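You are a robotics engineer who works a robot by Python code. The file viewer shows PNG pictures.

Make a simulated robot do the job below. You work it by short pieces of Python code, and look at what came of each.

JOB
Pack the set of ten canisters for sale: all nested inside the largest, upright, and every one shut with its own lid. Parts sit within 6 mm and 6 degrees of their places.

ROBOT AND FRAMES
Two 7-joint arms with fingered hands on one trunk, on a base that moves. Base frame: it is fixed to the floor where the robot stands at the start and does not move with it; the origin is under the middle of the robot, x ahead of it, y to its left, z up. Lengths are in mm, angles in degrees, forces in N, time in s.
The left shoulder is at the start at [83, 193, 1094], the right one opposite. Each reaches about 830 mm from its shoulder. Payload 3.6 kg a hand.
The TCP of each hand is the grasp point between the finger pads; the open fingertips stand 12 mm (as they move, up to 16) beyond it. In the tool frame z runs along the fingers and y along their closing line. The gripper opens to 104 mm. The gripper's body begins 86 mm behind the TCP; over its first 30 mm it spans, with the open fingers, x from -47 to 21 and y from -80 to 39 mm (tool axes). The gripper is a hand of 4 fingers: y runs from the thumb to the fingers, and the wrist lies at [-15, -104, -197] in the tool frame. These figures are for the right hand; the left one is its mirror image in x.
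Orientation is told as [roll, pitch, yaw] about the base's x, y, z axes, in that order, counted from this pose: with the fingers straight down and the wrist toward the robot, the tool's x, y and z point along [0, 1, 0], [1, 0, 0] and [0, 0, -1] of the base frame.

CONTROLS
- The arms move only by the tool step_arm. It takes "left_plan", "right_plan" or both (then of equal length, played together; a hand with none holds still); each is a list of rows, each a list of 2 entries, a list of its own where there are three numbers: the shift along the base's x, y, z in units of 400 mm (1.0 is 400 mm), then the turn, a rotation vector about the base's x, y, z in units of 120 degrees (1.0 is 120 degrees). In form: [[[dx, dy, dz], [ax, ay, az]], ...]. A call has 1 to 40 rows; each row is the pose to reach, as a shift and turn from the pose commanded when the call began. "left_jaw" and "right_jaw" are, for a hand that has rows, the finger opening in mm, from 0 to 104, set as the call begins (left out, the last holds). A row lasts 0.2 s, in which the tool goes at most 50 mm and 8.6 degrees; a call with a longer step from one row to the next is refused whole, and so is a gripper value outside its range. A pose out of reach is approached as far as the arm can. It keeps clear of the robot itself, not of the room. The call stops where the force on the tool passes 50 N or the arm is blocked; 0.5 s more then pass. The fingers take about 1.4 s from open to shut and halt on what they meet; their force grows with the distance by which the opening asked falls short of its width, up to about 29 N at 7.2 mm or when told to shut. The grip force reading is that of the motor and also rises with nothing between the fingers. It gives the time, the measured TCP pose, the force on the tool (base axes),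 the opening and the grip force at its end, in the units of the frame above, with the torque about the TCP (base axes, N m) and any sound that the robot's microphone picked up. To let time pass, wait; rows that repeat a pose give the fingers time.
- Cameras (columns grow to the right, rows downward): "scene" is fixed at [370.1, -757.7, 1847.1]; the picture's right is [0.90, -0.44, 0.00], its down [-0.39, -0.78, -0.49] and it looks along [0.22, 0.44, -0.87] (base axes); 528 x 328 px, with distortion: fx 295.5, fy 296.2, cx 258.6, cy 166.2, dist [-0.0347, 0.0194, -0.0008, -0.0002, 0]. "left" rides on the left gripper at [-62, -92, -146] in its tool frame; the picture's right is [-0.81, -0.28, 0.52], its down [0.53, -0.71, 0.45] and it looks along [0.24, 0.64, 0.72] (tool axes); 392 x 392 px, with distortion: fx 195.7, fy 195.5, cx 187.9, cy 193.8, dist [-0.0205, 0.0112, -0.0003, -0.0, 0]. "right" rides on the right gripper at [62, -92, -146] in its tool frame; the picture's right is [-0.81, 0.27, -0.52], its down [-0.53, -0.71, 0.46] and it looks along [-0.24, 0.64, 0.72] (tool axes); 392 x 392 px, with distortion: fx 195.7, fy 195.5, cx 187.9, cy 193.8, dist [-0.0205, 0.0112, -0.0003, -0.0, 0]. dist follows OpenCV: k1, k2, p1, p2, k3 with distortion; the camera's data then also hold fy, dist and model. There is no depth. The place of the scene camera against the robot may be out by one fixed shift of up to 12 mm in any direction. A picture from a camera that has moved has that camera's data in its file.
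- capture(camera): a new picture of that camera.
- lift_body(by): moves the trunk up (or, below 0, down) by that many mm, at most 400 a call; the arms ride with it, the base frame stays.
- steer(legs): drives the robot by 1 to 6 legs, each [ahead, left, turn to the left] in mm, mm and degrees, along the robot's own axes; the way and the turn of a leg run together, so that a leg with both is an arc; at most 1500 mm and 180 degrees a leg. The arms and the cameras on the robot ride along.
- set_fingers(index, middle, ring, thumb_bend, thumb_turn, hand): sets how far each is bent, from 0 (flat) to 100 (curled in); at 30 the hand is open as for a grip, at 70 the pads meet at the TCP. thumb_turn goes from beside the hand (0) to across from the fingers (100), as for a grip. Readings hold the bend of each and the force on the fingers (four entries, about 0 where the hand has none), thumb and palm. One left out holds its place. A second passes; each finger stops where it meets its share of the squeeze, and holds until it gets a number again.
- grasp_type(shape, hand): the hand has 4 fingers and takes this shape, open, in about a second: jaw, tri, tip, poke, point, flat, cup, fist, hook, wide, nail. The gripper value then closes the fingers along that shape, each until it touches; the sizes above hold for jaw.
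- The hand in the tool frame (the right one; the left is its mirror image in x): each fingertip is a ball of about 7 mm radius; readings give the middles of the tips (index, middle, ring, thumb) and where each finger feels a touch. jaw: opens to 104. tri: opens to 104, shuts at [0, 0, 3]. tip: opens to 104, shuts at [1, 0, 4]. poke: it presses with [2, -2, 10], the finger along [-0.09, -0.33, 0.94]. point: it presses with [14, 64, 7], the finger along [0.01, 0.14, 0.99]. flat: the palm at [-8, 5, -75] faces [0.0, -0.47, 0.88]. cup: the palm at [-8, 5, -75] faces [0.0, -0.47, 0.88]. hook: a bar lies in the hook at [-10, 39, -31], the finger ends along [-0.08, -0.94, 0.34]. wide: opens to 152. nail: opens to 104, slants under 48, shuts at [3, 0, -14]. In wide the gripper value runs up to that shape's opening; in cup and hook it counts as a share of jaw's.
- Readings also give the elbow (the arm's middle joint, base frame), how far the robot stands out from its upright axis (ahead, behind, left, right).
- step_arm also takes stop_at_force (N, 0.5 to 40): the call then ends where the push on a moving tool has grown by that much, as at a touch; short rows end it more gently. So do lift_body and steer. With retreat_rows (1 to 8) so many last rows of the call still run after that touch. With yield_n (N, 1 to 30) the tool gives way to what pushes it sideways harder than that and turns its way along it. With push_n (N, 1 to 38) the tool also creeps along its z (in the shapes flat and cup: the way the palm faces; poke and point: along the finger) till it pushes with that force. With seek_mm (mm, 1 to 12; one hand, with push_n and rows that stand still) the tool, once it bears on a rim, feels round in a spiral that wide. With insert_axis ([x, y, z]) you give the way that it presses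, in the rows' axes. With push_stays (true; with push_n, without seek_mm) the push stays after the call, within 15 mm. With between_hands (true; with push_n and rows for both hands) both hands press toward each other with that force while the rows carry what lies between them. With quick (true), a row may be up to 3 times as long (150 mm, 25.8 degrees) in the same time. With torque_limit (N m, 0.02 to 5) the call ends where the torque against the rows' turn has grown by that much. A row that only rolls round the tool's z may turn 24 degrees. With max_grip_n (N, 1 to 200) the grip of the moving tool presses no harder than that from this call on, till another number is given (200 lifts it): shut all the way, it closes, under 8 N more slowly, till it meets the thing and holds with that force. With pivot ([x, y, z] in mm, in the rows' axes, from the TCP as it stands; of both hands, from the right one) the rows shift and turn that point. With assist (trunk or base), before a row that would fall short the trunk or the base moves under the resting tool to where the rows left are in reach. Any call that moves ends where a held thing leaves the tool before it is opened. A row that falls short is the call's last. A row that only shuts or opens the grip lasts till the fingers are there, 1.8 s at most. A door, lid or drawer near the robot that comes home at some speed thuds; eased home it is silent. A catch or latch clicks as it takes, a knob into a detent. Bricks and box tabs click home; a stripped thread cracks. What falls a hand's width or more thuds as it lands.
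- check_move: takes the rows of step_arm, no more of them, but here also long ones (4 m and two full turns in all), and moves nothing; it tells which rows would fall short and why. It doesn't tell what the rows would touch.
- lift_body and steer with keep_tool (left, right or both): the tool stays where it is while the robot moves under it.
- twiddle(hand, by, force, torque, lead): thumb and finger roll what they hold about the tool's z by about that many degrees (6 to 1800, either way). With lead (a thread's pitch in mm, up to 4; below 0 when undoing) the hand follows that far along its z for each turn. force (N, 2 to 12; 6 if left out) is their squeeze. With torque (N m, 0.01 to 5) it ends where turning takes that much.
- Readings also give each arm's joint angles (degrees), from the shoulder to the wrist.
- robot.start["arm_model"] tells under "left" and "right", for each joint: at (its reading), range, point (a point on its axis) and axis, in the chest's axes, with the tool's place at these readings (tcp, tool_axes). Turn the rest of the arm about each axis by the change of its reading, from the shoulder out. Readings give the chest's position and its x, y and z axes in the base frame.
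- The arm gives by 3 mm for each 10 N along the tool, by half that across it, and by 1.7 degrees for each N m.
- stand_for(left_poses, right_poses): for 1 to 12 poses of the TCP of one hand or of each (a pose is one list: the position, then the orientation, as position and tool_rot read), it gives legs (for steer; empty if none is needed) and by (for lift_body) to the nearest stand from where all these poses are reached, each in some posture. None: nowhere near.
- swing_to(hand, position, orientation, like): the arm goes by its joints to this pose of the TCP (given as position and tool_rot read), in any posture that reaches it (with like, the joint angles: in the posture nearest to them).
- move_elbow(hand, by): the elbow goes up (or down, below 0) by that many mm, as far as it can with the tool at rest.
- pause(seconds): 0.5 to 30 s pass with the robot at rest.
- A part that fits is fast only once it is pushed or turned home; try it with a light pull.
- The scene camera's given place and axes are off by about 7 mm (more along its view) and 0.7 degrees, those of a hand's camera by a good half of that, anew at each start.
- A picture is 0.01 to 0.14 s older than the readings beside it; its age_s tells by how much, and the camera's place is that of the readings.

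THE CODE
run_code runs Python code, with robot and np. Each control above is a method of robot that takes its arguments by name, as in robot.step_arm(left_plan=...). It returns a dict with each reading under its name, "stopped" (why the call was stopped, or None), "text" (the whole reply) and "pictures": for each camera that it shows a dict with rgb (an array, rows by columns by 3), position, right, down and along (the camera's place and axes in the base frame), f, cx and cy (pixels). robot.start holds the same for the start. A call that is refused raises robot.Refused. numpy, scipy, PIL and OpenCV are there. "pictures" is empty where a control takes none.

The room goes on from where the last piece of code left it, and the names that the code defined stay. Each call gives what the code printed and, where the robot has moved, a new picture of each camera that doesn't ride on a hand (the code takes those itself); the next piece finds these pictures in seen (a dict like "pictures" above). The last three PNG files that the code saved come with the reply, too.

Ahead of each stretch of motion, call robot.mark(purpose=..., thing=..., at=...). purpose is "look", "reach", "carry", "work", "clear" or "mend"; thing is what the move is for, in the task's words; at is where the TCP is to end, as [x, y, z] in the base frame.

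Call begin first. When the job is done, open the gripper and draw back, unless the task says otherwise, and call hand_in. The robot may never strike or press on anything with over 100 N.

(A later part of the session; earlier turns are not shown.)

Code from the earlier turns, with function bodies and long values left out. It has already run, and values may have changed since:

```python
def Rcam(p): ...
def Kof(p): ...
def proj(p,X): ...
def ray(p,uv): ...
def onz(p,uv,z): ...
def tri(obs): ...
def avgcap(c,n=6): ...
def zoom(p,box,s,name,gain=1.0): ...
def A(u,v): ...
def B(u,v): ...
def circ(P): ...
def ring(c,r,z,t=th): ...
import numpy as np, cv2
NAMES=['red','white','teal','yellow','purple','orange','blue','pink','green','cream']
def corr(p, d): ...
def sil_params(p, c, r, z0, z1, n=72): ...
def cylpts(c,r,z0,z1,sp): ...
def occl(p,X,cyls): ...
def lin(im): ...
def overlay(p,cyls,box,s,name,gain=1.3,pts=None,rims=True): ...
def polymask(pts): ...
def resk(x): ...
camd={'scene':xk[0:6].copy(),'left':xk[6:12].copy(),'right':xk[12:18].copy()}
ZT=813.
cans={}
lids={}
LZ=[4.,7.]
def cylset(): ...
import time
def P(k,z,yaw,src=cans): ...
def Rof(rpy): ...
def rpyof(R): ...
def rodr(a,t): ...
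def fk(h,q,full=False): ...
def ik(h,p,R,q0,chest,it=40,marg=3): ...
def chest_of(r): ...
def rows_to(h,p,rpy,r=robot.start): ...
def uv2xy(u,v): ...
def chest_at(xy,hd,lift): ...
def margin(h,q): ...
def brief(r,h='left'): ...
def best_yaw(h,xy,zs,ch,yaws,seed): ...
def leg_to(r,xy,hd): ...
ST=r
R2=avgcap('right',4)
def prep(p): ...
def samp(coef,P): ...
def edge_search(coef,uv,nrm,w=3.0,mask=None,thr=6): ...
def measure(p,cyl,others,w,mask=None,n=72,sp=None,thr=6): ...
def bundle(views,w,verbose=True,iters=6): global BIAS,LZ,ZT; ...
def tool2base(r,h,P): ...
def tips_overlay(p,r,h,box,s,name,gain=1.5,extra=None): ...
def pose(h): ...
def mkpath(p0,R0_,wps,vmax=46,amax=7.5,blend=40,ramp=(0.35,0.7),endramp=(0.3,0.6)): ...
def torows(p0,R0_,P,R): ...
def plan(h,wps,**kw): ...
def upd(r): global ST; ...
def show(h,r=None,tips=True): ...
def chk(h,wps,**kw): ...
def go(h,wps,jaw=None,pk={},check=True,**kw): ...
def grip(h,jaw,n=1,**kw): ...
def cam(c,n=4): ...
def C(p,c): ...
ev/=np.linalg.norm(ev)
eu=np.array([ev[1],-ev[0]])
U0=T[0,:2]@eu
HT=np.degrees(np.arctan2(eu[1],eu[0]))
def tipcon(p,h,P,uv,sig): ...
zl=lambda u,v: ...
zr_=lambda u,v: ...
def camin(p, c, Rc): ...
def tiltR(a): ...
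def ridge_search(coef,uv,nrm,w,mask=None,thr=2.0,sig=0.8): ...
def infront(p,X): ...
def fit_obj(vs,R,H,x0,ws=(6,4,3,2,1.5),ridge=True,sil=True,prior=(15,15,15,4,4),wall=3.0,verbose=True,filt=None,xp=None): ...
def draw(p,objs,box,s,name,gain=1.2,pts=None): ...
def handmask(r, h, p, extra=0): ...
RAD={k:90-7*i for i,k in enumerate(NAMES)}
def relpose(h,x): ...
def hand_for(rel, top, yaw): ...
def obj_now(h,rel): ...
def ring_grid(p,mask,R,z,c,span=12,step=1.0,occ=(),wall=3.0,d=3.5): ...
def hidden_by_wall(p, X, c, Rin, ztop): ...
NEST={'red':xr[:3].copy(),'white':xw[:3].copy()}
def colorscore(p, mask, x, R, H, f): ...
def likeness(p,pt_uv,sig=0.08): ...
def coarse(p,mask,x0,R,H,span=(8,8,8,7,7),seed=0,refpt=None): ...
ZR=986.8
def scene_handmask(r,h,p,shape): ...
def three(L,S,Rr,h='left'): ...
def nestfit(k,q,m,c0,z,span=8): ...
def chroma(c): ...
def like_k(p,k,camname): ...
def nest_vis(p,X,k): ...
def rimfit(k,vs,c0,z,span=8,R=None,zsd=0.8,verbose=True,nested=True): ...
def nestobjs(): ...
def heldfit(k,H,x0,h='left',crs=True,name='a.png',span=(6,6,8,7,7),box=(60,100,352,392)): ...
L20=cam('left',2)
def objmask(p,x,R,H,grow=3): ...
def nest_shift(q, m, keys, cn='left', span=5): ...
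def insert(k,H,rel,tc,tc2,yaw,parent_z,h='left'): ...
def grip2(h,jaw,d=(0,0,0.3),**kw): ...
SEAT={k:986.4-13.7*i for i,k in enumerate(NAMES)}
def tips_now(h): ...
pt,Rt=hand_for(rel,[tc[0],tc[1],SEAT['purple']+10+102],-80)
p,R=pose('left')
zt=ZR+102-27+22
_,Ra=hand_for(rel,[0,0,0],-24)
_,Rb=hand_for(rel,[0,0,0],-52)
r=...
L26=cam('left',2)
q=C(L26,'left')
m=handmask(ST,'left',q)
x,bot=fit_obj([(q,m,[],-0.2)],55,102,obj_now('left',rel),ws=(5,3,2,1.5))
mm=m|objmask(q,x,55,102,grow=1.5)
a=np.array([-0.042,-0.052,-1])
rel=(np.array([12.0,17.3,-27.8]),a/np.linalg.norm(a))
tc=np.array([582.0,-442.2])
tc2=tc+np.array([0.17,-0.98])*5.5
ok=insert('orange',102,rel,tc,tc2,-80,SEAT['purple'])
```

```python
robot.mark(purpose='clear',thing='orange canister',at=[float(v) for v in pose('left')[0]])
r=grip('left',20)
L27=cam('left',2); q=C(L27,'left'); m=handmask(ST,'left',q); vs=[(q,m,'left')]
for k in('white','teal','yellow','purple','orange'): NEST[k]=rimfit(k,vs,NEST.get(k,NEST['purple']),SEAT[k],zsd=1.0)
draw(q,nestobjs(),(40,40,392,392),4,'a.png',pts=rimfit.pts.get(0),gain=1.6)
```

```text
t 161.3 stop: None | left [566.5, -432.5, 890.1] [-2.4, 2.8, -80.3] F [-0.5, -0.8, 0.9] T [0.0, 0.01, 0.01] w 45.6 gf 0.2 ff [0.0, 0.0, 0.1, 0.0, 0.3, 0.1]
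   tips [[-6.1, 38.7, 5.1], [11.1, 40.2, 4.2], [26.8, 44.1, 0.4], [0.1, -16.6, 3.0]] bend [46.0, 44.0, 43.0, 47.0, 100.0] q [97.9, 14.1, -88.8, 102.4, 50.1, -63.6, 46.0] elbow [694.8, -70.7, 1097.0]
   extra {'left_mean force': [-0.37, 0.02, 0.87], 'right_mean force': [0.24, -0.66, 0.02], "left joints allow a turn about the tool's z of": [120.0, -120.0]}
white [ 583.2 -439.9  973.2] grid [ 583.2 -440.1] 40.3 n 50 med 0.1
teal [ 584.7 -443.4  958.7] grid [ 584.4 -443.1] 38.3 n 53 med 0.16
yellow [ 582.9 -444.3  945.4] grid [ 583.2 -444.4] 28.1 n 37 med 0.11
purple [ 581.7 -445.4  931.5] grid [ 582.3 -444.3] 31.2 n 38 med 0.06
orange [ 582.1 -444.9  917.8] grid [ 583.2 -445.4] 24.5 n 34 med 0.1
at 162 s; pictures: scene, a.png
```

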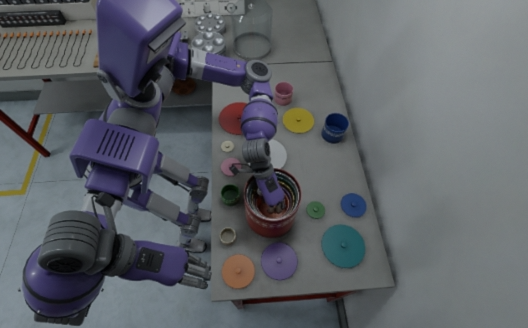

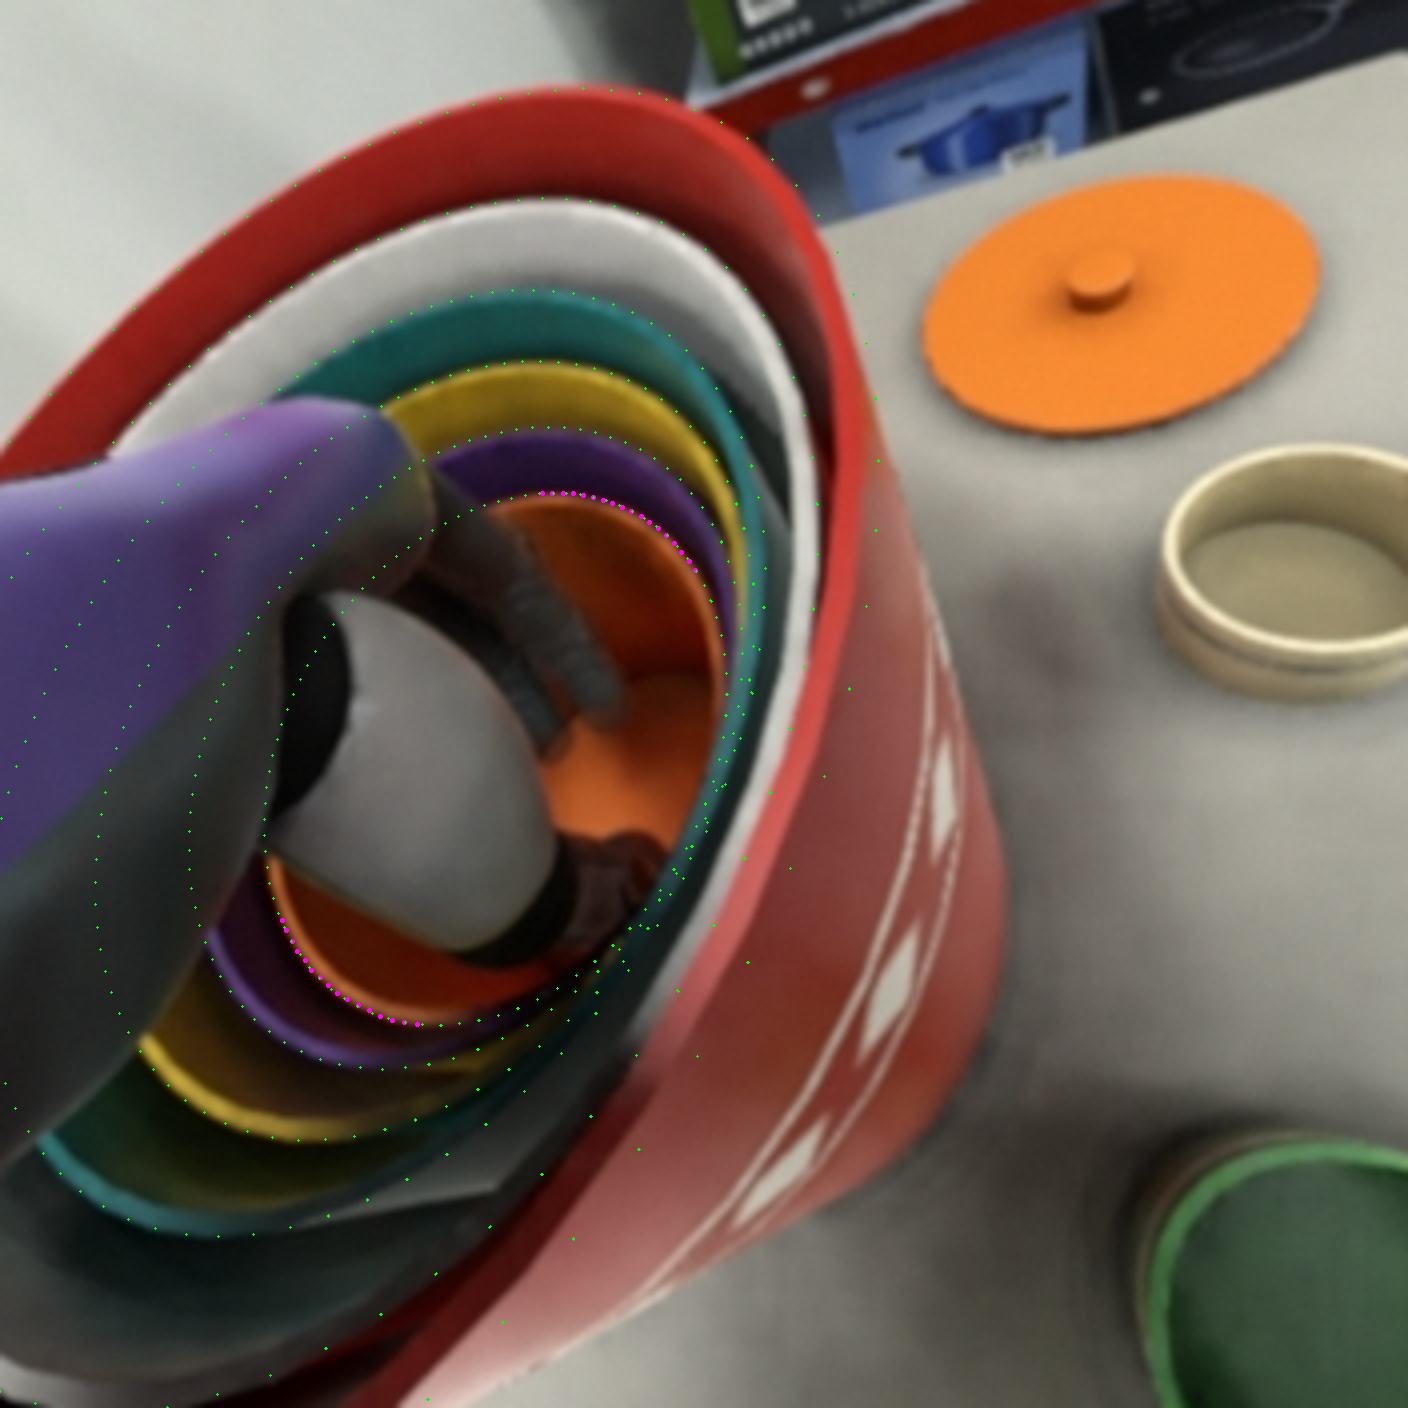

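```python
def swivel_scan(h,p,R,chest,n=36):
    """best joint margin over elbow swivel; returns (margin,q,elbow)"""
    best=(-999,None,None)
    seeds={'left':[[100,15,-88,100,50,-65,46],[100,60,-70,70,80,-50,0],[100,110,-90,110,100,-45,-25],[50,20,-40,80,30,-60,20]],'right':[[100,15,88,100,-50,-65,-46],[100,60,70,70,-80,-50,0],[5,80,84,120,98,-100,20],[50,20,40,80,-30,-60,-20],[-10,70,40,110,60,-60,0]]}[h]
    for s in seeds:
        qv,ep,er,pts=ik(h,p,R,s,chest,it=20)
        mm=margin(h,qv); mm[3]=min(qv[3]-10,144-qv[3]); v=mm.min() if ep<1.5 and er<0.6 else -ep
        if v>best[0]: best=(v,qv,pts[3])
    return best
tasks=[('right','l','cream',815,(10,40,70)),('right','c','cream',845,(30,60,80)),('right','c','green',860,(20,45,70)),('right','l','pink',815,(10,40)),('right','c','pink',880,(10,40)),
('right','l','orange',815,(-30,0,30)),('right','l','purple',815,(-20,0,20)),('right','l','teal',815,(0,20)),('right','l','blue',815,(20,40)),('right','c','red',920,(-10,20,50)),
('left','l','cream',815,(-130,-100)),('left','c','cream',845,(-130,-100)),('left','c','green',860,(-130,-100)),('left','l','green',815,(-125,-110)),('left','l','pink',815,(-130,-100)),('left','c','pink',880,(-60,-30)),('left','c','blue',890,(-60,-30)),
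('left','l','blue',815,(-90,-60)),('left','l','yellow',815,(-70,-40)),('left','l','white',815,(-100,-70)),('left','l','red',815,(-110,-80)),('left','l','teal',815,(-80,-60)),('left','c','red',920,(-90,-70))]
def scan(ch):
    for h,t_,k,z,ys in tasks:
        c=(lids if t_=='l' else cans)[k]; out=[]
        for y in ys:
            b=swivel_scan(h,[c[0],c[1],z],Rof([0,0,y]),ch); out.append((y,round(b[0]),int(b[2][2])))
        print(' ',h,t_,k,out)
t=time.time(); print('now'); scan(chest_of(ST)); print(time.time()-t)
for u,v,dh in((-240,-100,0),(-280,-40,0)):
    print(u,v,dh,uv2xy(u,v).round()); scan(chest_at(uv2xy(u,v),HT+dh,0))
```

```text
now
  right l cream [(10, 20, 892), (40, 21, 907), (70, 29, 930)]
  right c cream [(30, 14, 1102), (60, 24, 992), (80, 29, 1063)]
  right c green [(20, -28, 888), (45, 6, 996), (70, 14, 1001)]
  right l pink [(10, 9, 905), (40, 13, 927)]
  right c pink [(10, -288, 1045), (40, -223, 1053)]
  right l orange [(-30, 17, 1044), (0, 27, 1065), (30, 39, 1045)]
  right l purple [(-20, 39, 1017), (0, 25, 910), (20, 23, 934)]
  right l teal [(0, -12, 1106), (20, -42, 1119)]
  right l blue [(20, -68, 1124), (40, -94, 1111)]
  right c red [(-10, 15, 1270), (20, 17, 1278), (50, 20, 982)]
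  left l cream [(-130, 9, 1124), (-100, -14, 1074)]
  left c cream [(-130, 21, 1047), (-100, 21, 1028)]
  left c green [(-130, 23, 1072), (-100, 14, 1055)]
  left l green [(-125, -34, 1099), (-110, -8, 1085)]
  left l pink [(-130, 15, 1082), (-100, 6, 1072)]
  left c pink [(-60, 48, 1177), (-30, 36, 1181)]
  left c blue [(-60, 43, 1064), (-30, 56, 1112)]
  left l blue [(-90, -117, 1102), (-60, -75, 1102)]
  left l yellow [(-70, 59, 1119), (-40, 46, 1120)]
  left l white [(-100, 30, 1102), (-70, 20, 1093)]
  left l red [(-110, 22, 1186), (-80, 13, 1238)]
  left l teal [(-80, -143, 1078), (-60, -141, 1081)]
  left c red [(-90, 39, 1106), (-70, 36, 1105)]
4.7430572509765625
-240 -100 0 [ 191. -182.]
  right l cream [(10, 16, 912), (40, 22, 922), (70, 23, 943)]
  right c cream [(30, -8, 915), (60, 11, 1043), (80, 17, 1227)]
  right c green [(20, -17, 885), (45, 5, 960), (70, 14, 970)]
  right l pink [(10, 22, 899), (40, 23, 916)]
  right c pink [(10, -464, 1074), (40, -420, 1122)]
  right l orange [(-30, 4, 980), (0, 11, 1033), (30, 21, 1068)]
  right l purple [(-20, 27, 1015), (0, 32, 1029), (20, 39, 1030)]
  right l teal [(0, 26, 1024), (20, -4, 1107)]
  right l blue [(20, -54, 1120), (40, -81, 1109)]
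  right c red [(-10, 8, 1262), (20, 13, 1272), (50, 18, 955)]
  left l cream [(-130, 25, 1137), (-100, 17, 1154)]
  left c cream [(-130, 31, 1039), (-100, 31, 1051)]
  left c green [(-130, 23, 1092), (-100, 12, 1074)]
  left l green [(-125, -58, 1068), (-110, -29, 1103)]
  left l pink [(-130, 24, 1106), (-100, 14, 1109)]
  left c pink [(-60, 46, 1116), (-30, 67, 1136)]
  left c blue [(-60, -41, 1146), (-30, 1, 1139)]
  left l blue [(-90, -143, 1104), (-60, -102, 1100)]
  left l yellow [(-70, 39, 1046), (-40, 60, 1088)]
  left l white [(-100, 46, 1104), (-70, 33, 1106)]
  left l red [(-110, 48, 1108), (-80, 37, 1180)]
  left l teal [(-80, -139, 1081), (-60, -139, 1080)]
  left c red [(-90, 40, 1110), (-70, 35, 1106)]
-280 -40 0 [ 176. -112.]
  right l cream [(10, 26, 911), (40, 32, 925), (70, 32, 945)]
  right c cream [(30, 13, 1093), (60, 23, 1070), (80, 30, 1063)]
  right c green [(20, 4, 977), (45, 11, 1228), (70, 20, 938)]
  right l pink [(10, 19, 911), (40, 23, 930)]
  right c pink [(10, -392, 1143), (40, -291, 1083)]
  right l orange [(-30, 15, 1039), (0, 24, 1053), (30, 36, 1089)]
  right l purple [(-20, 40, 1016), (0, 27, 910), (20, 25, 931)]
  right l teal [(0, -28, 1102), (20, -52, 1104)]
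  right l blue [(20, -93, 1115), (40, -122, 1097)]
  right c red [(-10, 15, 1271), (20, 16, 1279), (50, 19, 1239)]
  left l cream [(-130, 30, 1112), (-100, 20, 1123)]
  left c cream [(-130, 19, 1067), (-100, 22, 1041)]
  left c green [(-130, 37, 1085), (-100, 25, 1074)]
  left l green [(-125, -108, 1085), (-110, -76, 1102)]
  left l pink [(-130, 33, 1087), (-100, 22, 1085)]
  left c pink [(-60, 47, 1110), (-30, 66, 1124)]
  left c blue [(-60, -76, 1147), (-30, -38, 1148)]
  left l blue [(-90, -196, 1062), (-60, -157, 1066)]
  left l yellow [(-70, 28, 1056), (-40, 52, 1019)]
  left l white [(-100, 55, 1088), (-70, 42, 1090)]
  left l red [(-110, 47, 1116), (-80, 35, 1156)]
  left l teal [(-80, -222, 1072), (-60, -221, 1074)]
  left c red [(-90, 33, 1113), (-70, 32, 1111)]
at 162 s; pictures: none, as the robot has not moved
```

```python
SL={'left':[[100,15,-88,100,50,-65,46],[100,80,-80,90,90,-45,-10]],'right':[[100,60,70,70,-80,-50,0],[5,80,84,120,98,-100,20],[50,20,40,80,-30,-60,-20]]}
def marg(h,p,y,ch):
    best=-999
    for s in SL[h]:
        qv,ep,er,pts=ik(h,p,Rof([0,0,y]),s,ch,it=16)
        mm=margin(h,qv); mm[3]=min(qv[3]-10,144-qv[3]); best=max(best,mm.min() if ep<2 and er<0.8 else -ep)
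    return best
T2=[('left','l','cream',812,(-130,-110)),('left','c','cream',835,(-100,)),('left','c','green',850,(-130,)),('left','l','green',812,(-110,)),('left','l','pink',812,(-130,-110)),('left','c','blue',880,(-30,)),('left','l','blue',812,(-50,)),('left','l','red',812,(-110,-85)),
('right','l','orange',812,(30,)),('right','l','purple',812,(-10,)),('right','l','teal',812,(0,)),('right','l','blue',812,(20,)),('right','c','red',930,(20,50))]
print([f'{h[0]}{t_}-{k}' for h,t_,k,z,ys in T2]); t=time.time()
for dh in(0,-10,-20):
  for u in(-230,-200,-170):
    for v in(-60,-120,-180):
        ch=chest_at(uv2xy(u,v),HT+dh,0)
        print(dh,u,v,[round(max(marg(h,[*(lids if t_=='l' else cans)[k][:2],z],y,ch) for y in ys)) for h,t_,k,z,ys in T2])
print(time.time()-t)
```

```text
['ll-cream', 'lc-cream', 'lc-green', 'll-green', 'll-pink', 'lc-blue', 'll-blue', 'll-red', 'rl-orange', 'rl-purple', 'rl-teal', 'rl-blue', 'rc-red']
0 -230 -60 [22, 25, 26, -36, 23, 23, -109, 40, 26, 31, 29, -50, 21]
0 -230 -120 [26, 28, 20, -13, 23, 15, -89, 37, 17, 26, 24, -49, 11]
0 -230 -180 [32, 19, 18, 13, 25, -13, -71, 32, 11, 19, 19, -53, 5]
0 -200 -60 [16, 24, 20, 1, 17, 44, -76, 34, 22, 25, 28, -22, 21]
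0 -200 -120 [20, 24, 15, 25, 17, 39, -52, 36, 13, 21, 23, -22, 11]
0 -200 -180 [27, 15, 12, 35, 20, 30, -32, 31, 7, 18, 19, -31, 4]
0 -170 -60 [11, 23, 15, 21, 12, 57, -42, 30, 19, 20, 27, 18, 15]
0 -170 -120 [15, 20, 10, 32, 12, 54, -17, 36, 10, 15, 22, 16, 10]
0 -170 -180 [22, 11, 6, 42, 14, 47, 18, 31, 3, 13, 18, -2, 3]
-10 -230 -60 [17, 31, 18, 16, 16, 44, -69, 36, 29, 23, -7, -72, 8]
-10 -230 -120 [21, 21, 13, 33, 17, 39, -45, 29, 22, 20, 13, -81, 7]
-10 -230 -180 [28, 13, 11, 41, 20, 29, -36, 24, 16, 18, 12, -91, 8]
-10 -200 -60 [12, 28, 13, 34, 11, 57, -33, 31, 25, 23, 22, -55, 10]
-10 -200 -120 [17, 17, 8, 45, 12, 53, -2, 30, 17, 20, 17, -58, 6]
-10 -200 -180 [24, 9, 6, 54, 15, 46, 24, 25, 11, 18, 13, -67, 6]
-10 -170 -60 [7, 25, 9, 39, 6, 66, 12, 27, 21, 25, 21, -30, 12]
-10 -170 -120 [12, 14, 3, 49, 7, 64, 34, 31, 13, 21, 17, -32, 5]
-10 -170 -180 [20, 5, -19, 58, 10, 58, 43, 27, 7, 18, 13, -41, 3]
-20 -230 -60 [13, 24, 11, 42, 11, 56, -37, 29, 35, 20, -39, -111, 8]
-20 -230 -120 [19, 14, 7, 50, 13, 51, 10, 34, 27, 18, -35, -140, 9]
-20 -230 -180 [27, 6, 5, 55, 17, 42, 27, 36, 22, 16, -33, -168, 9]
-20 -200 -60 [9, 21, 7, 52, 6, 67, 22, 30, 30, 21, -11, -87, 8]
-20 -200 -120 [15, 11, -7, 62, 8, 62, 37, 34, 22, 18, -2, -108, 7]
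-20 -200 -180 [23, 3, -22, 61, 12, 55, 45, 36, 17, 16, 4, -166, 6]
-20 -170 -60 [5, 19, -4, 56, -9, 58, 41, 27, 25, 21, 14, -62, 7]
-20 -170 -120 [11, 9, -43, 63, 4, 62, 51, 33, 18, 19, 10, -81, 5]
-20 -170 -180 [19, -22, -62, 59, 8, 65, 57, 35, 12, 17, 7, -152, 4]
18.860110759735107
at 162 s; pictures: none, as the robot has not moved
```

```python
qr=corr(R2,camd['right'])
F=onz(qr,[np.array([570,1125])/3,np.array([608,800])/3,np.array([575,690])/3,np.array([410,640])/3],0); print('floor pts',F.round(),'uv',(F[:,:2]@eu-U0).round(),(F[:,:2]@ev).round())
print('elbow v',np.array(ST['right_elbow'][:2])@ev,'base uv',np.array(ST['robot x, y, heading'][:2])@eu-U0,np.array(ST['robot x, y, heading'][:2])@ev)
# knob of the orange lid, seen closely from the nest
def lidobjs(c,k,ztop=None,kr=10,kh=8):
    ztop=ztop or ZT+LZ[1]
    return [(np.r_[c[:2],ztop,0,0],RAD[k],2.5),(np.r_[c[:2],ztop+kh,0,0],kr,kh)]
for nm,L in(('a.png',L20),('b.png',L27)):
    q=C(L,'left'); x=rimfit('orange',[(q,None,'left')],lids['orange'][:2],ZT+7.7,nested=False,zsd=3)
    u=proj(q,[x])[0].astype(int); draw(q,lidobjs(x,'orange',x[2]),(u[0]-55,u[1]-45,min(u[0]+55,392),u[1]+45),12,nm,gain=1.3)
```

```text
floor pts [[ -282. -1243.     0.]
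 [  329. -1514.     0.]
 [  642. -1481.     0.]
 [  788. -1001.     0.]] uv [-293.  374.  653.  614.] [-1261. -1290. -1145.  -644.]
elbow v -484.6716306842102 base uv -210.124479021056 14.410106281821458
orange [ 394.2 -573.4  808.4] grid [ 395.8 -573.1] 38.9 n 94 med 0.08
orange [ 394.6 -575.1  808. ] grid [ 395.3 -573.6] 49.4 n 120 med 0.14
at 162 s; pictures: a.png, b.png
```

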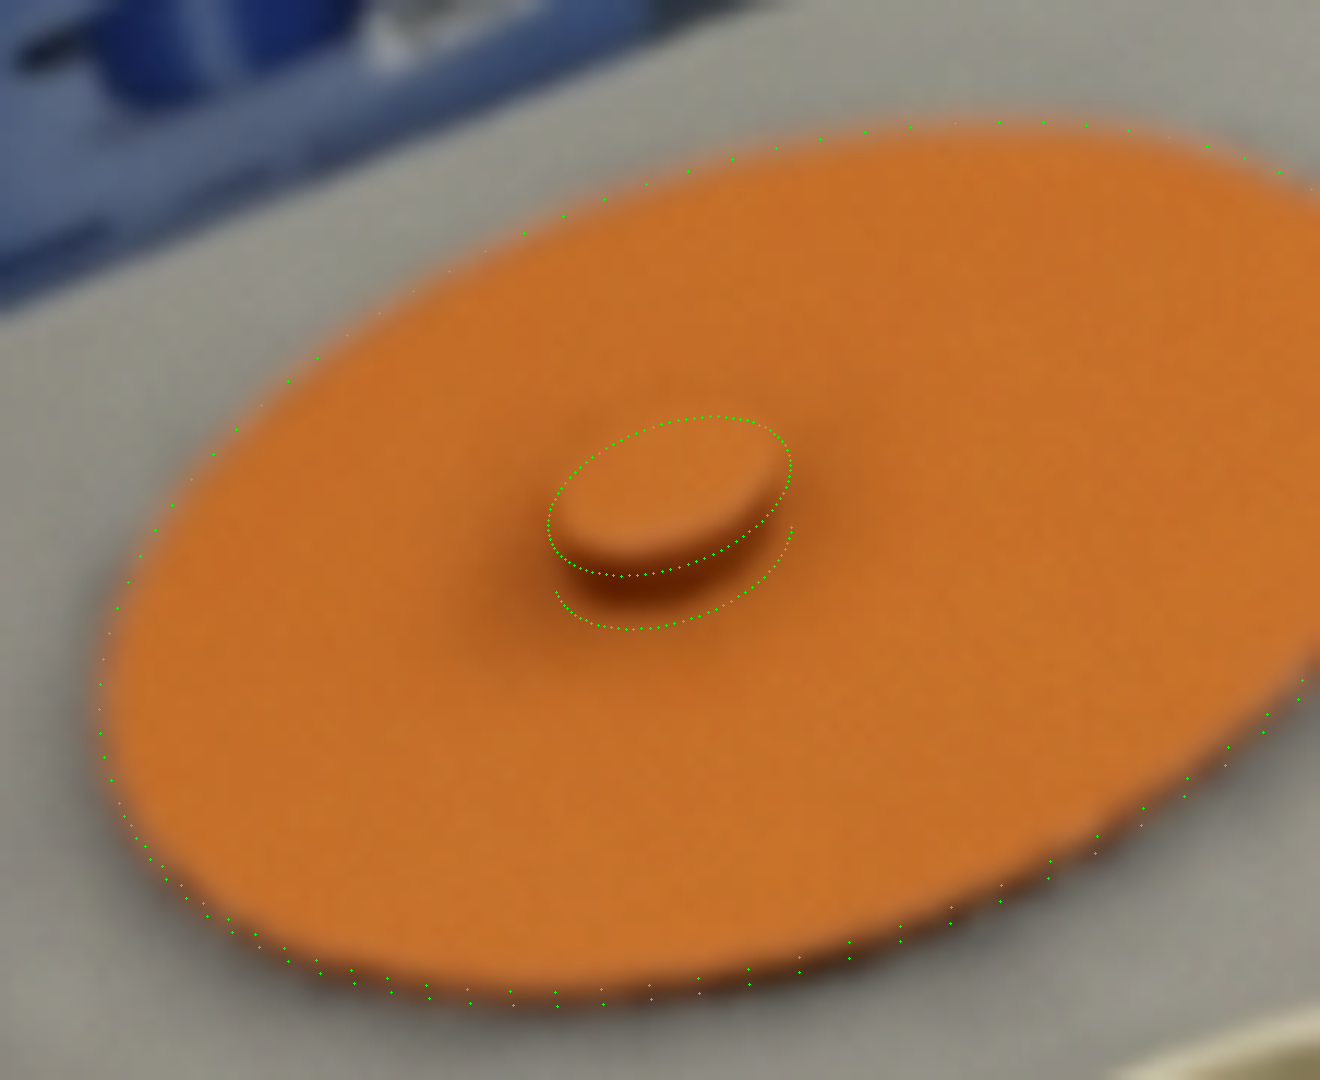

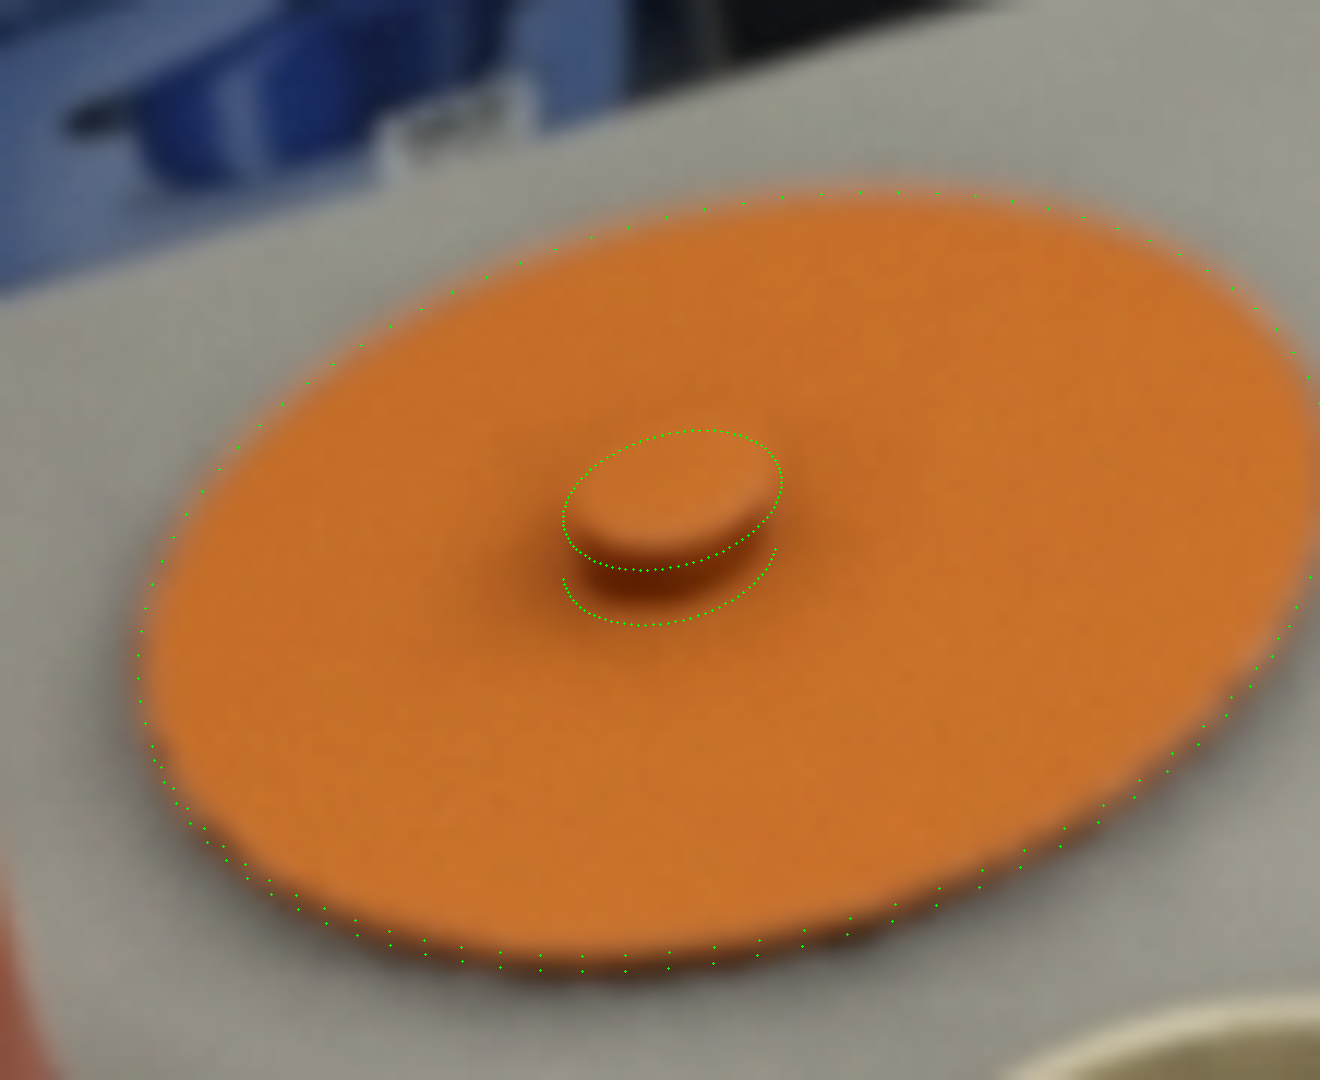

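```python
p,R=pose('left')
robot.mark(purpose='clear',thing='orange canister',at=[575,-390,1060])
r=go('left',[([p[0]+3,p[1]-3,1030],[0,0,-80],25),([600,-370,1065],[0,0,-92])],pk=dict(vmax=40))
robot.mark(purpose='reach',thing='cream lid',at=[552,-100,818])
leg=leg_to(ST,uv2xy(-230,-100),HT-8); print(leg)
r=upd(robot.steer(legs=[leg])); show('left'); print(r['robot x, y, heading'],r['right_position'])
L28=cam('left'); R28=cam('right'); S28=cam('scene')
q=C(L28,'left'); m=handmask(ST,'left',q); vs=[(q,m,'left')]
for k in NAMES[:6]: print(rimfit(k,vs,NEST[k],SEAT[k],zsd=1.0)-NEST[k])
draw(q,nestobjs(),(40,100,392,392),4,'a.png',gain=1.5)
zoom(R28,(0,0,392,392),2,'b.png',1.4)
```

```text
t 163.9 stop: None | left [600.3, -369.7, 1066.5] [0.1, 0.0, -92.0] F [-0.7, -0.9, -0.1] T [0.03, -0.03, 0.01] w 20.5 gf 0.0 ff [0.1, 0.0, 0.0, 0.1, 0.0, 0.1]
   tips [[-6.1, 16.9, 4.3], [11.1, 16.8, 3.9], [27.0, 17.4, -0.3], [-0.6, -17.8, 3.5]] bend [62.0, 62.0, 63.0, 62.0, 100.0] q [112.1, 27.5, -72.8, 114.5, 76.5, -72.4, 27.6] elbow [728.8, -9.4, 1183.7]
   extra {"left joints allow a turn about the tool's z of": [180.0, -180.0]}
[-0.6128073477721209, -116.13627917931795, 3.1056824706165997]
t 165.9 stop: None | left [555.5, -446.6, 1065.3] [0.1, 0.0, -88.8] F [-0.3, 0.9, -0.2] T [0.01, 0.04, -0.02] w 20.5 gf 0.1 ff [0.0, 0.0, 0.1, 0.0, 0.0, 0.0]
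   tips [[-6.1, 16.9, 4.3], [11.1, 16.8, 3.9], [27.0, 17.4, -0.3], [-0.6, -17.8, 3.5]] bend [62.0, 62.0, 63.0, 62.0, 100.0] q [112.2, 27.4, -72.8, 114.4, 76.5, -72.4, 27.6] elbow [663.6, -79.7, 1185.9]
[206.3, -179.0, -29.1] [247.9, -685.4, 1219.3]
red [ 581.5 -438.8  985.8] grid [ 581.6 -438.3] 54.0 n 92 med 0.19
[-1.02658206  0.53015678 -0.22332926]
white [ 581.4 -438.9  975.3] grid [ 583.2 -438.9] 46.7 n 67 med 0.09
[-1.74827426  0.99893948  2.13629229]
teal [ 583.1 -442.6  961.1] grid [ 583.7 -441.4] 21.2 n 39 med 0.09
[-1.66338948  0.78056767  2.37185442]
yellow [ 581.6 -443.8  947.8] grid [ 582.4 -445.8] 13.5 n 45 med 0.15
[-1.30797615  0.55078032  2.43059861]
purple [ 581.8 -446.6  931.7] grid [ 581.7 -444.4] 24.4 n 23 med 0.23
[ 0.03355939 -1.19153108  0.23821586]
orange [ 581.1 -444.3  920.2] grid [ 584.1 -445.4] 30.3 n 67 med 0.17
[-1.008289    0.60727631  2.37157459]
at 166 s; pictures: scene, a.png, b.png
```

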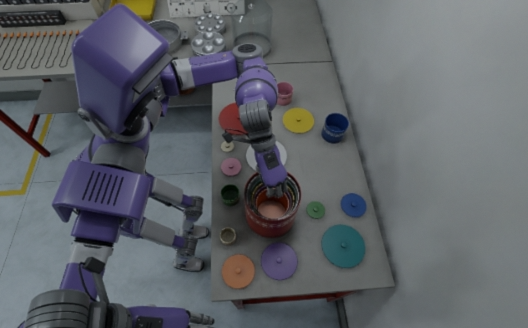

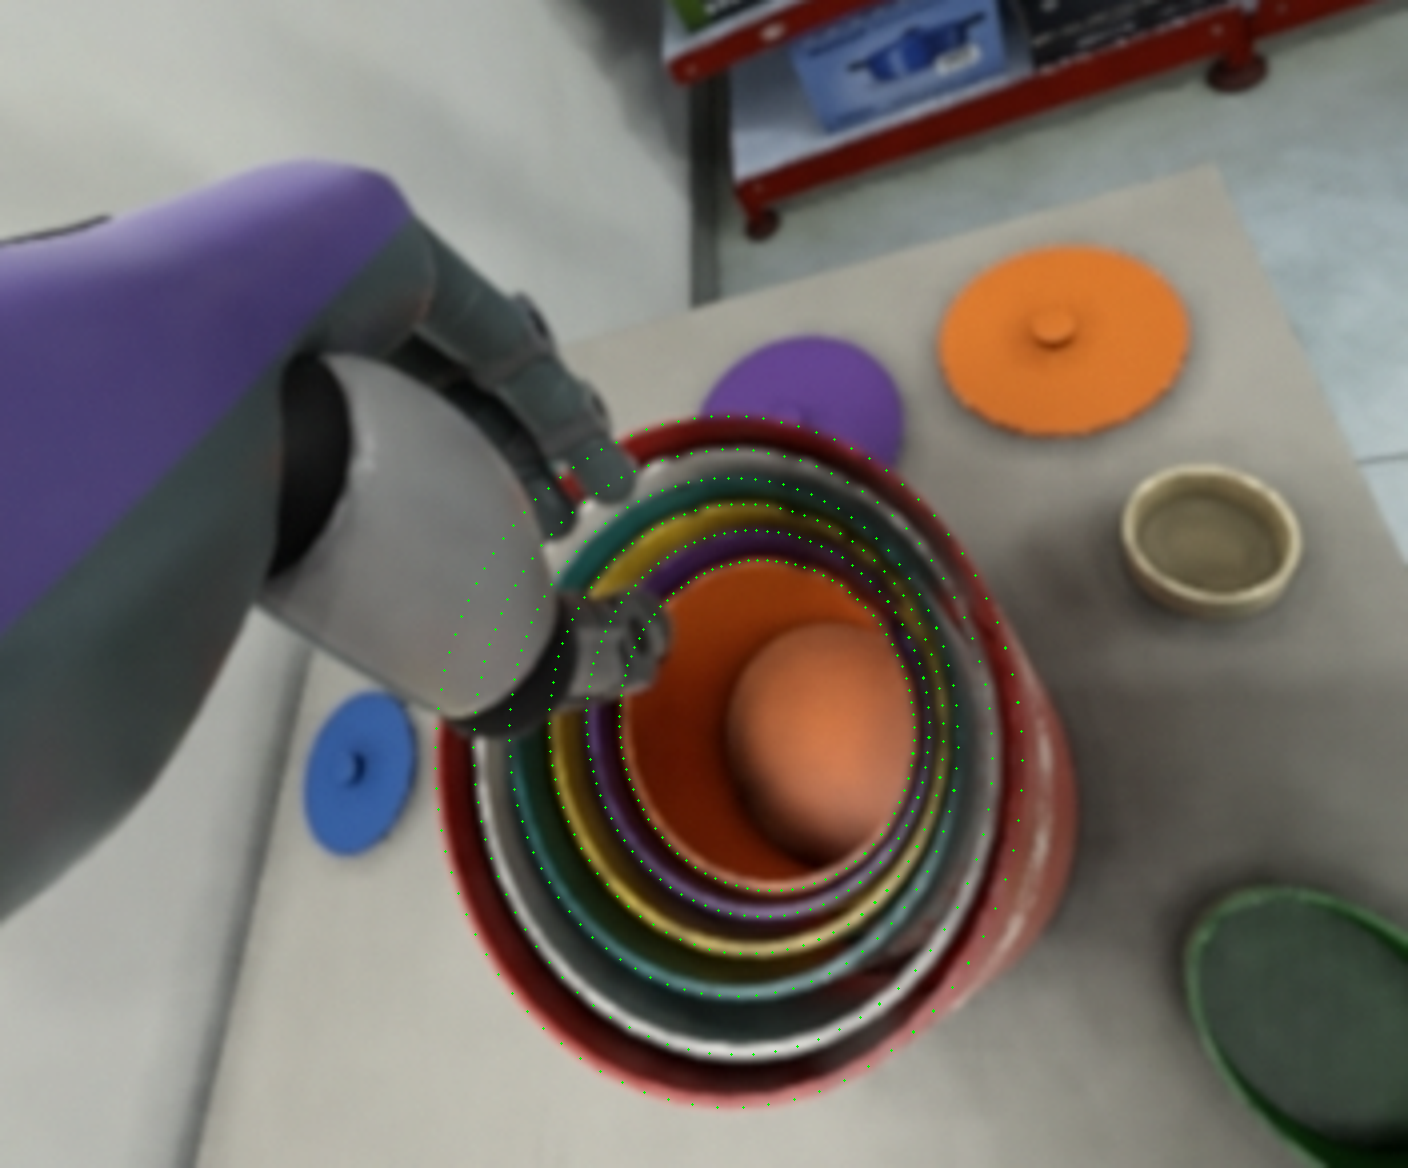

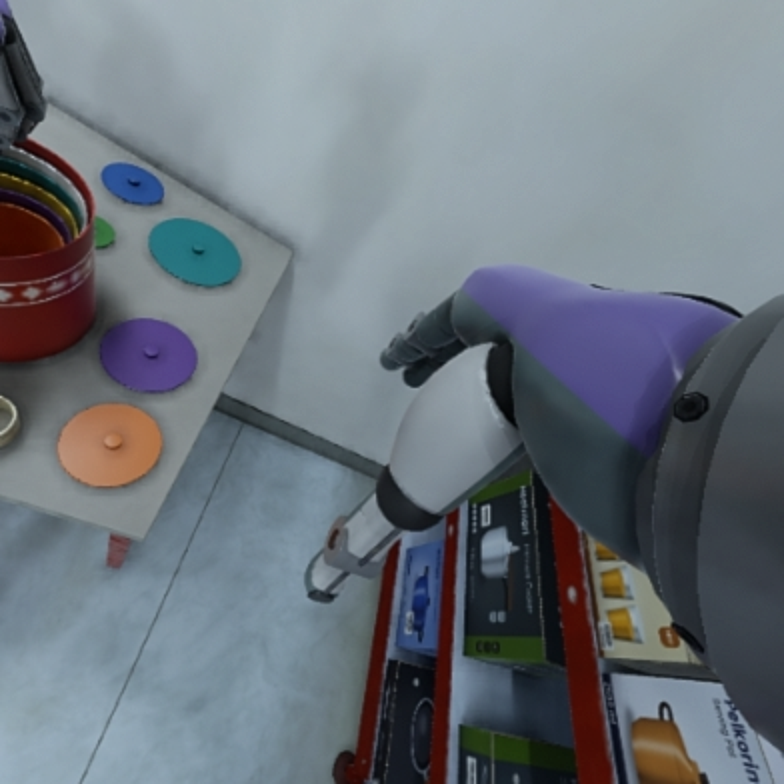

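```python
yaw=-125; c=np.array(lids['cream'][:2]); tcp=c-(Rof([0,0,yaw])@[2.5,0,0])[:2]
wps=[([575,-280,1045],[0,0,-100],70),([tcp[0],tcp[1],900],[0,0,yaw],50),([tcp[0],tcp[1],845],[0,0,yaw])]
print(chk('left',wps))
def chain(h,wps):
    p0,R=pose(h); return robot.check_move(**{h+'_plan':torows(p0,R,[np.array(w[0],float) for w in wps],[Rof(w[1]) for w in wps])})['text'].split('\n')[0]
W=lambda x,y,z,a:([x,y,z],[0,0,a])
print(chain('left',[W(575,-280,1045,-100),W(552,-100,900,-125),W(552,-100,815,-125),W(552,-100,900,-125),W(470,-260,920,-115),W(415,-380,915,-105),W(408,-457,900,-100),W(408,-457,833,-100),W(408,-457,900,-100),W(474,-318,905,-130),W(474,-318,860,-130),W(474,-318,1030,-130),W(739,-499,1030,-110),W(739,-499,815,-110)]))
```

```text
every row is in reach
left hand would fall short: row 5, 6 (row 5: joint 4 at its end (1 is at the shoulder); short by 81.0 mm and 5.0 degrees; another posture of the arm reaches the last pose; with assist the robot looks for a place from which the rows are in reach)
at 166 s; pictures: scene
```

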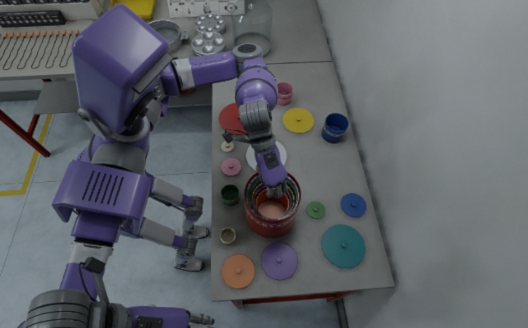

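```python
pre=[W(575,-280,1045,-100),W(552,-100,900,-125),W(552,-100,815,-125),W(552,-100,860,-125)]
for mid in ([W(520,-230,885,-130),W(470,-320,885,-130),W(425,-400,885,-115),W(408,-457,880,-100)],
            [W(540,-200,885,-135),W(490,-290,885,-140),W(430,-390,885,-120),W(408,-457,880,-100)],
            [W(520,-230,885,-120),W(470,-320,885,-120),W(425,-400,885,-110),W(408,-457,880,-100)]):
    print(chain('left',pre+mid+[W(408,-457,833,-100),W(408,-457,900,-100),W(440,-390,900,-120),W(474,-318,900,-130),W(474,-318,850,-130),W(474,-318,900,-130),W(560,-270,930,-125),W(730,-330,930,-115),W(739,-499,900,-110),W(739,-499,815,-110)]))
    ch=chest_of(ST); qv=np.array([100,60,-80,110,80,-50,-10.])
    for w in pre[1:]+mid:
        qv,ep,er,pts=ik('left',w[0],Rof(w[1]),qv,ch); print('   ',w,qv.round(),round(ep),pts[3].round())
```

```text
every row is in reach
    ([552, -100, 900], [0, 0, -125]) [ 76.  94. -74. 134. 112. -53. -71.] 0 [ 514.  226. 1196.]
    ([552, -100, 815], [0, 0, -125]) [ 58.  86. -70. 125. 104. -45. -76.] 0 [ 534.  210. 1158.]
    ([552, -100, 860], [0, 0, -125]) [ 57.  91. -63. 131. 108. -48. -73.] 0 [ 525.  219. 1182.]
    ([520, -230, 885], [0, 0, -130]) [ 68.  63. -61. 133.  89. -64. -42.] 0 [ 588.  130. 1080.]
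    ([470, -320, 885], [0, 0, -130]) [ 77.  43. -71. 130.  76. -66. -22.] 0 [ 619.   29. 1045.]
    ([425, -400, 885], [0, 0, -115]) [ 80.  26. -79. 127.  55. -67.   9.] 0 [ 618.  -61. 1028.]
    ([408, -457, 880], [0, 0, -100]) [ 82.  15. -84. 121.  41. -71.  31.] 0 [ 604. -123. 1025.]
every row is in reach
    ([552, -100, 900], [0, 0, -125]) [ 76.  94. -74. 134. 112. -53. -71.] 0 [ 514.  226. 1196.]
    ([552, -100, 815], [0, 0, -125]) [ 58.  86. -70. 125. 104. -45. -76.] 0 [ 534.  210. 1158.]
    ([552, -100, 860], [0, 0, -125]) [ 57.  91. -63. 131. 108. -48. -73.] 0 [ 525.  219. 1182.]
    ([540, -200, 885], [0, 0, -135]) [ 66.  67. -58. 130.  97. -66. -55.] 0 [ 580.  149. 1094.]
    ([490, -290, 885], [0, 0, -140]) [ 77.  47. -69. 128.  87. -68. -40.] 0 [ 618.   51. 1057.]
    ([430, -390, 885], [0, 0, -120]) [ 80.  28. -78. 127.  60. -66.   1.] 0 [ 620.  -51. 1031.]
    ([408, -457, 880], [0, 0, -100]) [ 82.  15. -84. 121.  41. -71.  31.] 0 [ 604. -123. 1025.]
every row is in reach
    ([552, -100, 900], [0, 0, -125]) [ 76.  94. -74. 134. 112. -53. -71.] 0 [ 514.  226. 1196.]
    ([552, -100, 815], [0, 0, -125]) [ 58.  86. -70. 125. 104. -45. -76.] 0 [ 534.  210. 1158.]
    ([552, -100, 860], [0, 0, -125]) [ 57.  91. -63. 131. 108. -48. -73.] 0 [ 525.  219. 1182.]
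    ([520, -230, 885], [0, 0, -120]) [ 65.  65. -60. 136.  82. -59. -30.] 0 [ 581.  142. 1085.]
    ([470, -320, 885], [0, 0, -120]) [ 74.  44. -70. 134.  67. -65. -10.] 0 [ 613.   39. 1039.]
    ([425, -400, 885], [0, 0, -110]) [ 79.  26. -79. 129.  50. -69.  16.] 0 [ 616.  -61. 1025.]
    ([408, -457, 880], [0, 0, -100]) [ 82.  15. -84. 121.  41. -71.  31.] 0 [ 604. -123. 1025.]
at 166 s; pictures: scene
```

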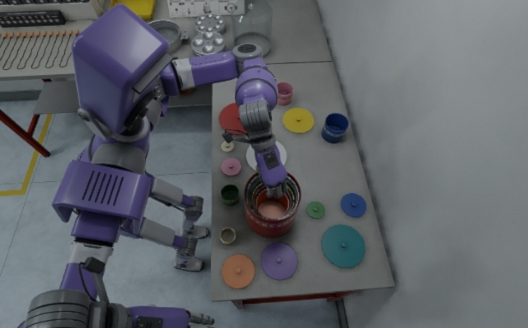

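```python
lib9=r'''
def hand_spheres(h,tips):
    sx=1 if h=='left' else -1; S=[]
    def cap(a,b,ra,rb,n=6):
        for f in np.linspace(0,1,n): S.append(np.r_[np.array(a,float)*(1-f)+np.array(b,float)*f,ra*(1-f)+rb*f])
    cap((15*sx,-62,-141),(15*sx,-104,-197),38,54)
    for x in(-1,25): cap((x*sx,-45,-125),(x*sx,18,-80),24,22)
    S.append(np.array([-62*sx,-92,-146,25.]))
    T=np.array(tips)
    for i,kx in enumerate((-10,12,34)):
        k=np.array([sx*kx,26,-72.]); d=T[i]-k; n=np.array([0,d[2],-d[1]]); n/=np.linalg.norm(n); mid=k+0.58*d+n*(20 if i==1 else 14)
        cap(k,mid,11,10,4); cap(mid,T[i],10,7,4)
    b=np.array([-3*sx,-22,-85.]); ip=T[3]+[0,-6,-22]; cap(b,ip,19,11,5); cap(ip,T[3],11,7,3)
    return np.array(S)
def clearance(h,P,RR,obst,tips=None,extra=None):
    S=hand_spheres(h,tips if tips is not None else ST[h+'_fingertips'])
    if extra is not None: S=np.r_[S,extra]
    out={}
    for name,(c,R,z1) in obst.items():
        best=(1e9,)
        for i,(p,Rm) in enumerate(zip(P,RR)):
            X=p+S[:,:3]@Rm.T; dr=np.linalg.norm(X[:,:2]-c,axis=1)-R; dz=X[:,2]-z1
            d=np.where((dr>0)&(dz>0),np.hypot(dr,dz),np.maximum(dr,dz))-S[:,3]; j=d.argmin()
            if d[j]<best[0]: best=(round(float(d[j]),1),i,S[j,:3].round().tolist())
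        out[name]=best
    return out
def clr(h,wps,obst,start=None,**kw):
    p0,R=start or pose(h); P,RR=mkpath(p0,R,wps,vmax=10,amax=3); o=clearance(h,P,RR,obst,**kw); print('clearance',o); return o
def ob(*ks): return {k:(np.array(NEST['red'][:2]),90,SEAT['red']) if k=='red' else (np.array(cans[k][:2]),RAD[k],ZT+cans[k][3]) for k in ks}
def lidspheres(R,c=(0,0,14)):
    t=np.linspace(0,2*np.pi,16,endpoint=False); return np.c_[c[0]+(R-4)*np.cos(t),c[1]+(R-4)*np.sin(t),np.full(16,c[2]),np.full(16,5.)]
'''
open('lib9.py','w').write(lib9); exec(lib9)
yaw=-125; c=np.array(lids['cream'][:2]); tcp=c-(Rof([0,0,yaw])@[2.5,0,0])[:2]
wps=[([575,-280,1045],[0,0,-105],70),([tcp[0],tcp[1],900],[0,0,yaw],50),([tcp[0],tcp[1],842],[0,0,yaw])]
clr('left',wps,ob('red'))
r=upd(robot.grasp_type(shape='tri',hand='left')); show('left')
r=go('left',wps,jaw=30,pk=dict(vmax=44))
L29=cam('left'); q=C(L29,'left'); m=handmask(ST,'left',q)
x=rimfit('cream',[(q,m,'left')],c,ZT+8.5,nested=False,zsd=2)
draw(q,lidobjs(x,'cream',x[2],kr=9),(100,130,300,330),6,'a.png',gain=1.2,pts=rimfit.pts.get(0))
```

```text
clearance {'red': (51.9, 13, [11.0, 17.0, 4.0])}
t 166.8 stop: None | left [555.6, -446.4, 1065.3] [0.1, 0.0, -88.8] F [0.0, -0.2, -0.2] T [-0.01, 0.04, 0.01] w 102.4 gf 0.1 ff [0.0, 0.0, 0.0, 0.1, 0.1, 0.0]
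   tips [[-9.0, 58.0, 3.1], [9.3, 57.7, 4.0], [24.6, -7.3, -52.9], [0.6, -58.4, 2.0]] bend [31.0, 31.0, 94.0, 30.0, 98.0] q [112.2, 27.4, -72.8, 114.4, 76.5, -72.4, 27.7] elbow [663.6, -79.7, 1185.9]
t 170.0 stop: None | left [549.7, -98.5, 842.2] [0.1, -0.1, -124.8] F [-0.2, 0.7, 0.1] T [0.01, 0.0, 0.03] w 32.6 gf 0.1 ff [0.0, 0.0, 0.1, 0.0, 0.0, 0.0]
   tips [[-9.2, 22.9, 4.0], [9.6, 22.3, 2.9], [25.0, -6.3, -53.9], [0.5, -23.0, 3.7]] bend [59.0, 59.0, 95.0, 57.0, 100.0] q [69.8, 89.4, -78.5, 129.3, 106.0, -46.0, -74.2] elbow [527.7, 215.4, 1177.0]
   extra {"left joints allow a turn about the tool's z of": [170.0, -30.0]}
cream [ 549.4 -101.8  807.3] grid [ 549.6 -102.3] 12.8 n 37 med 0.22
at 170 s; pictures: scene, a.png
```

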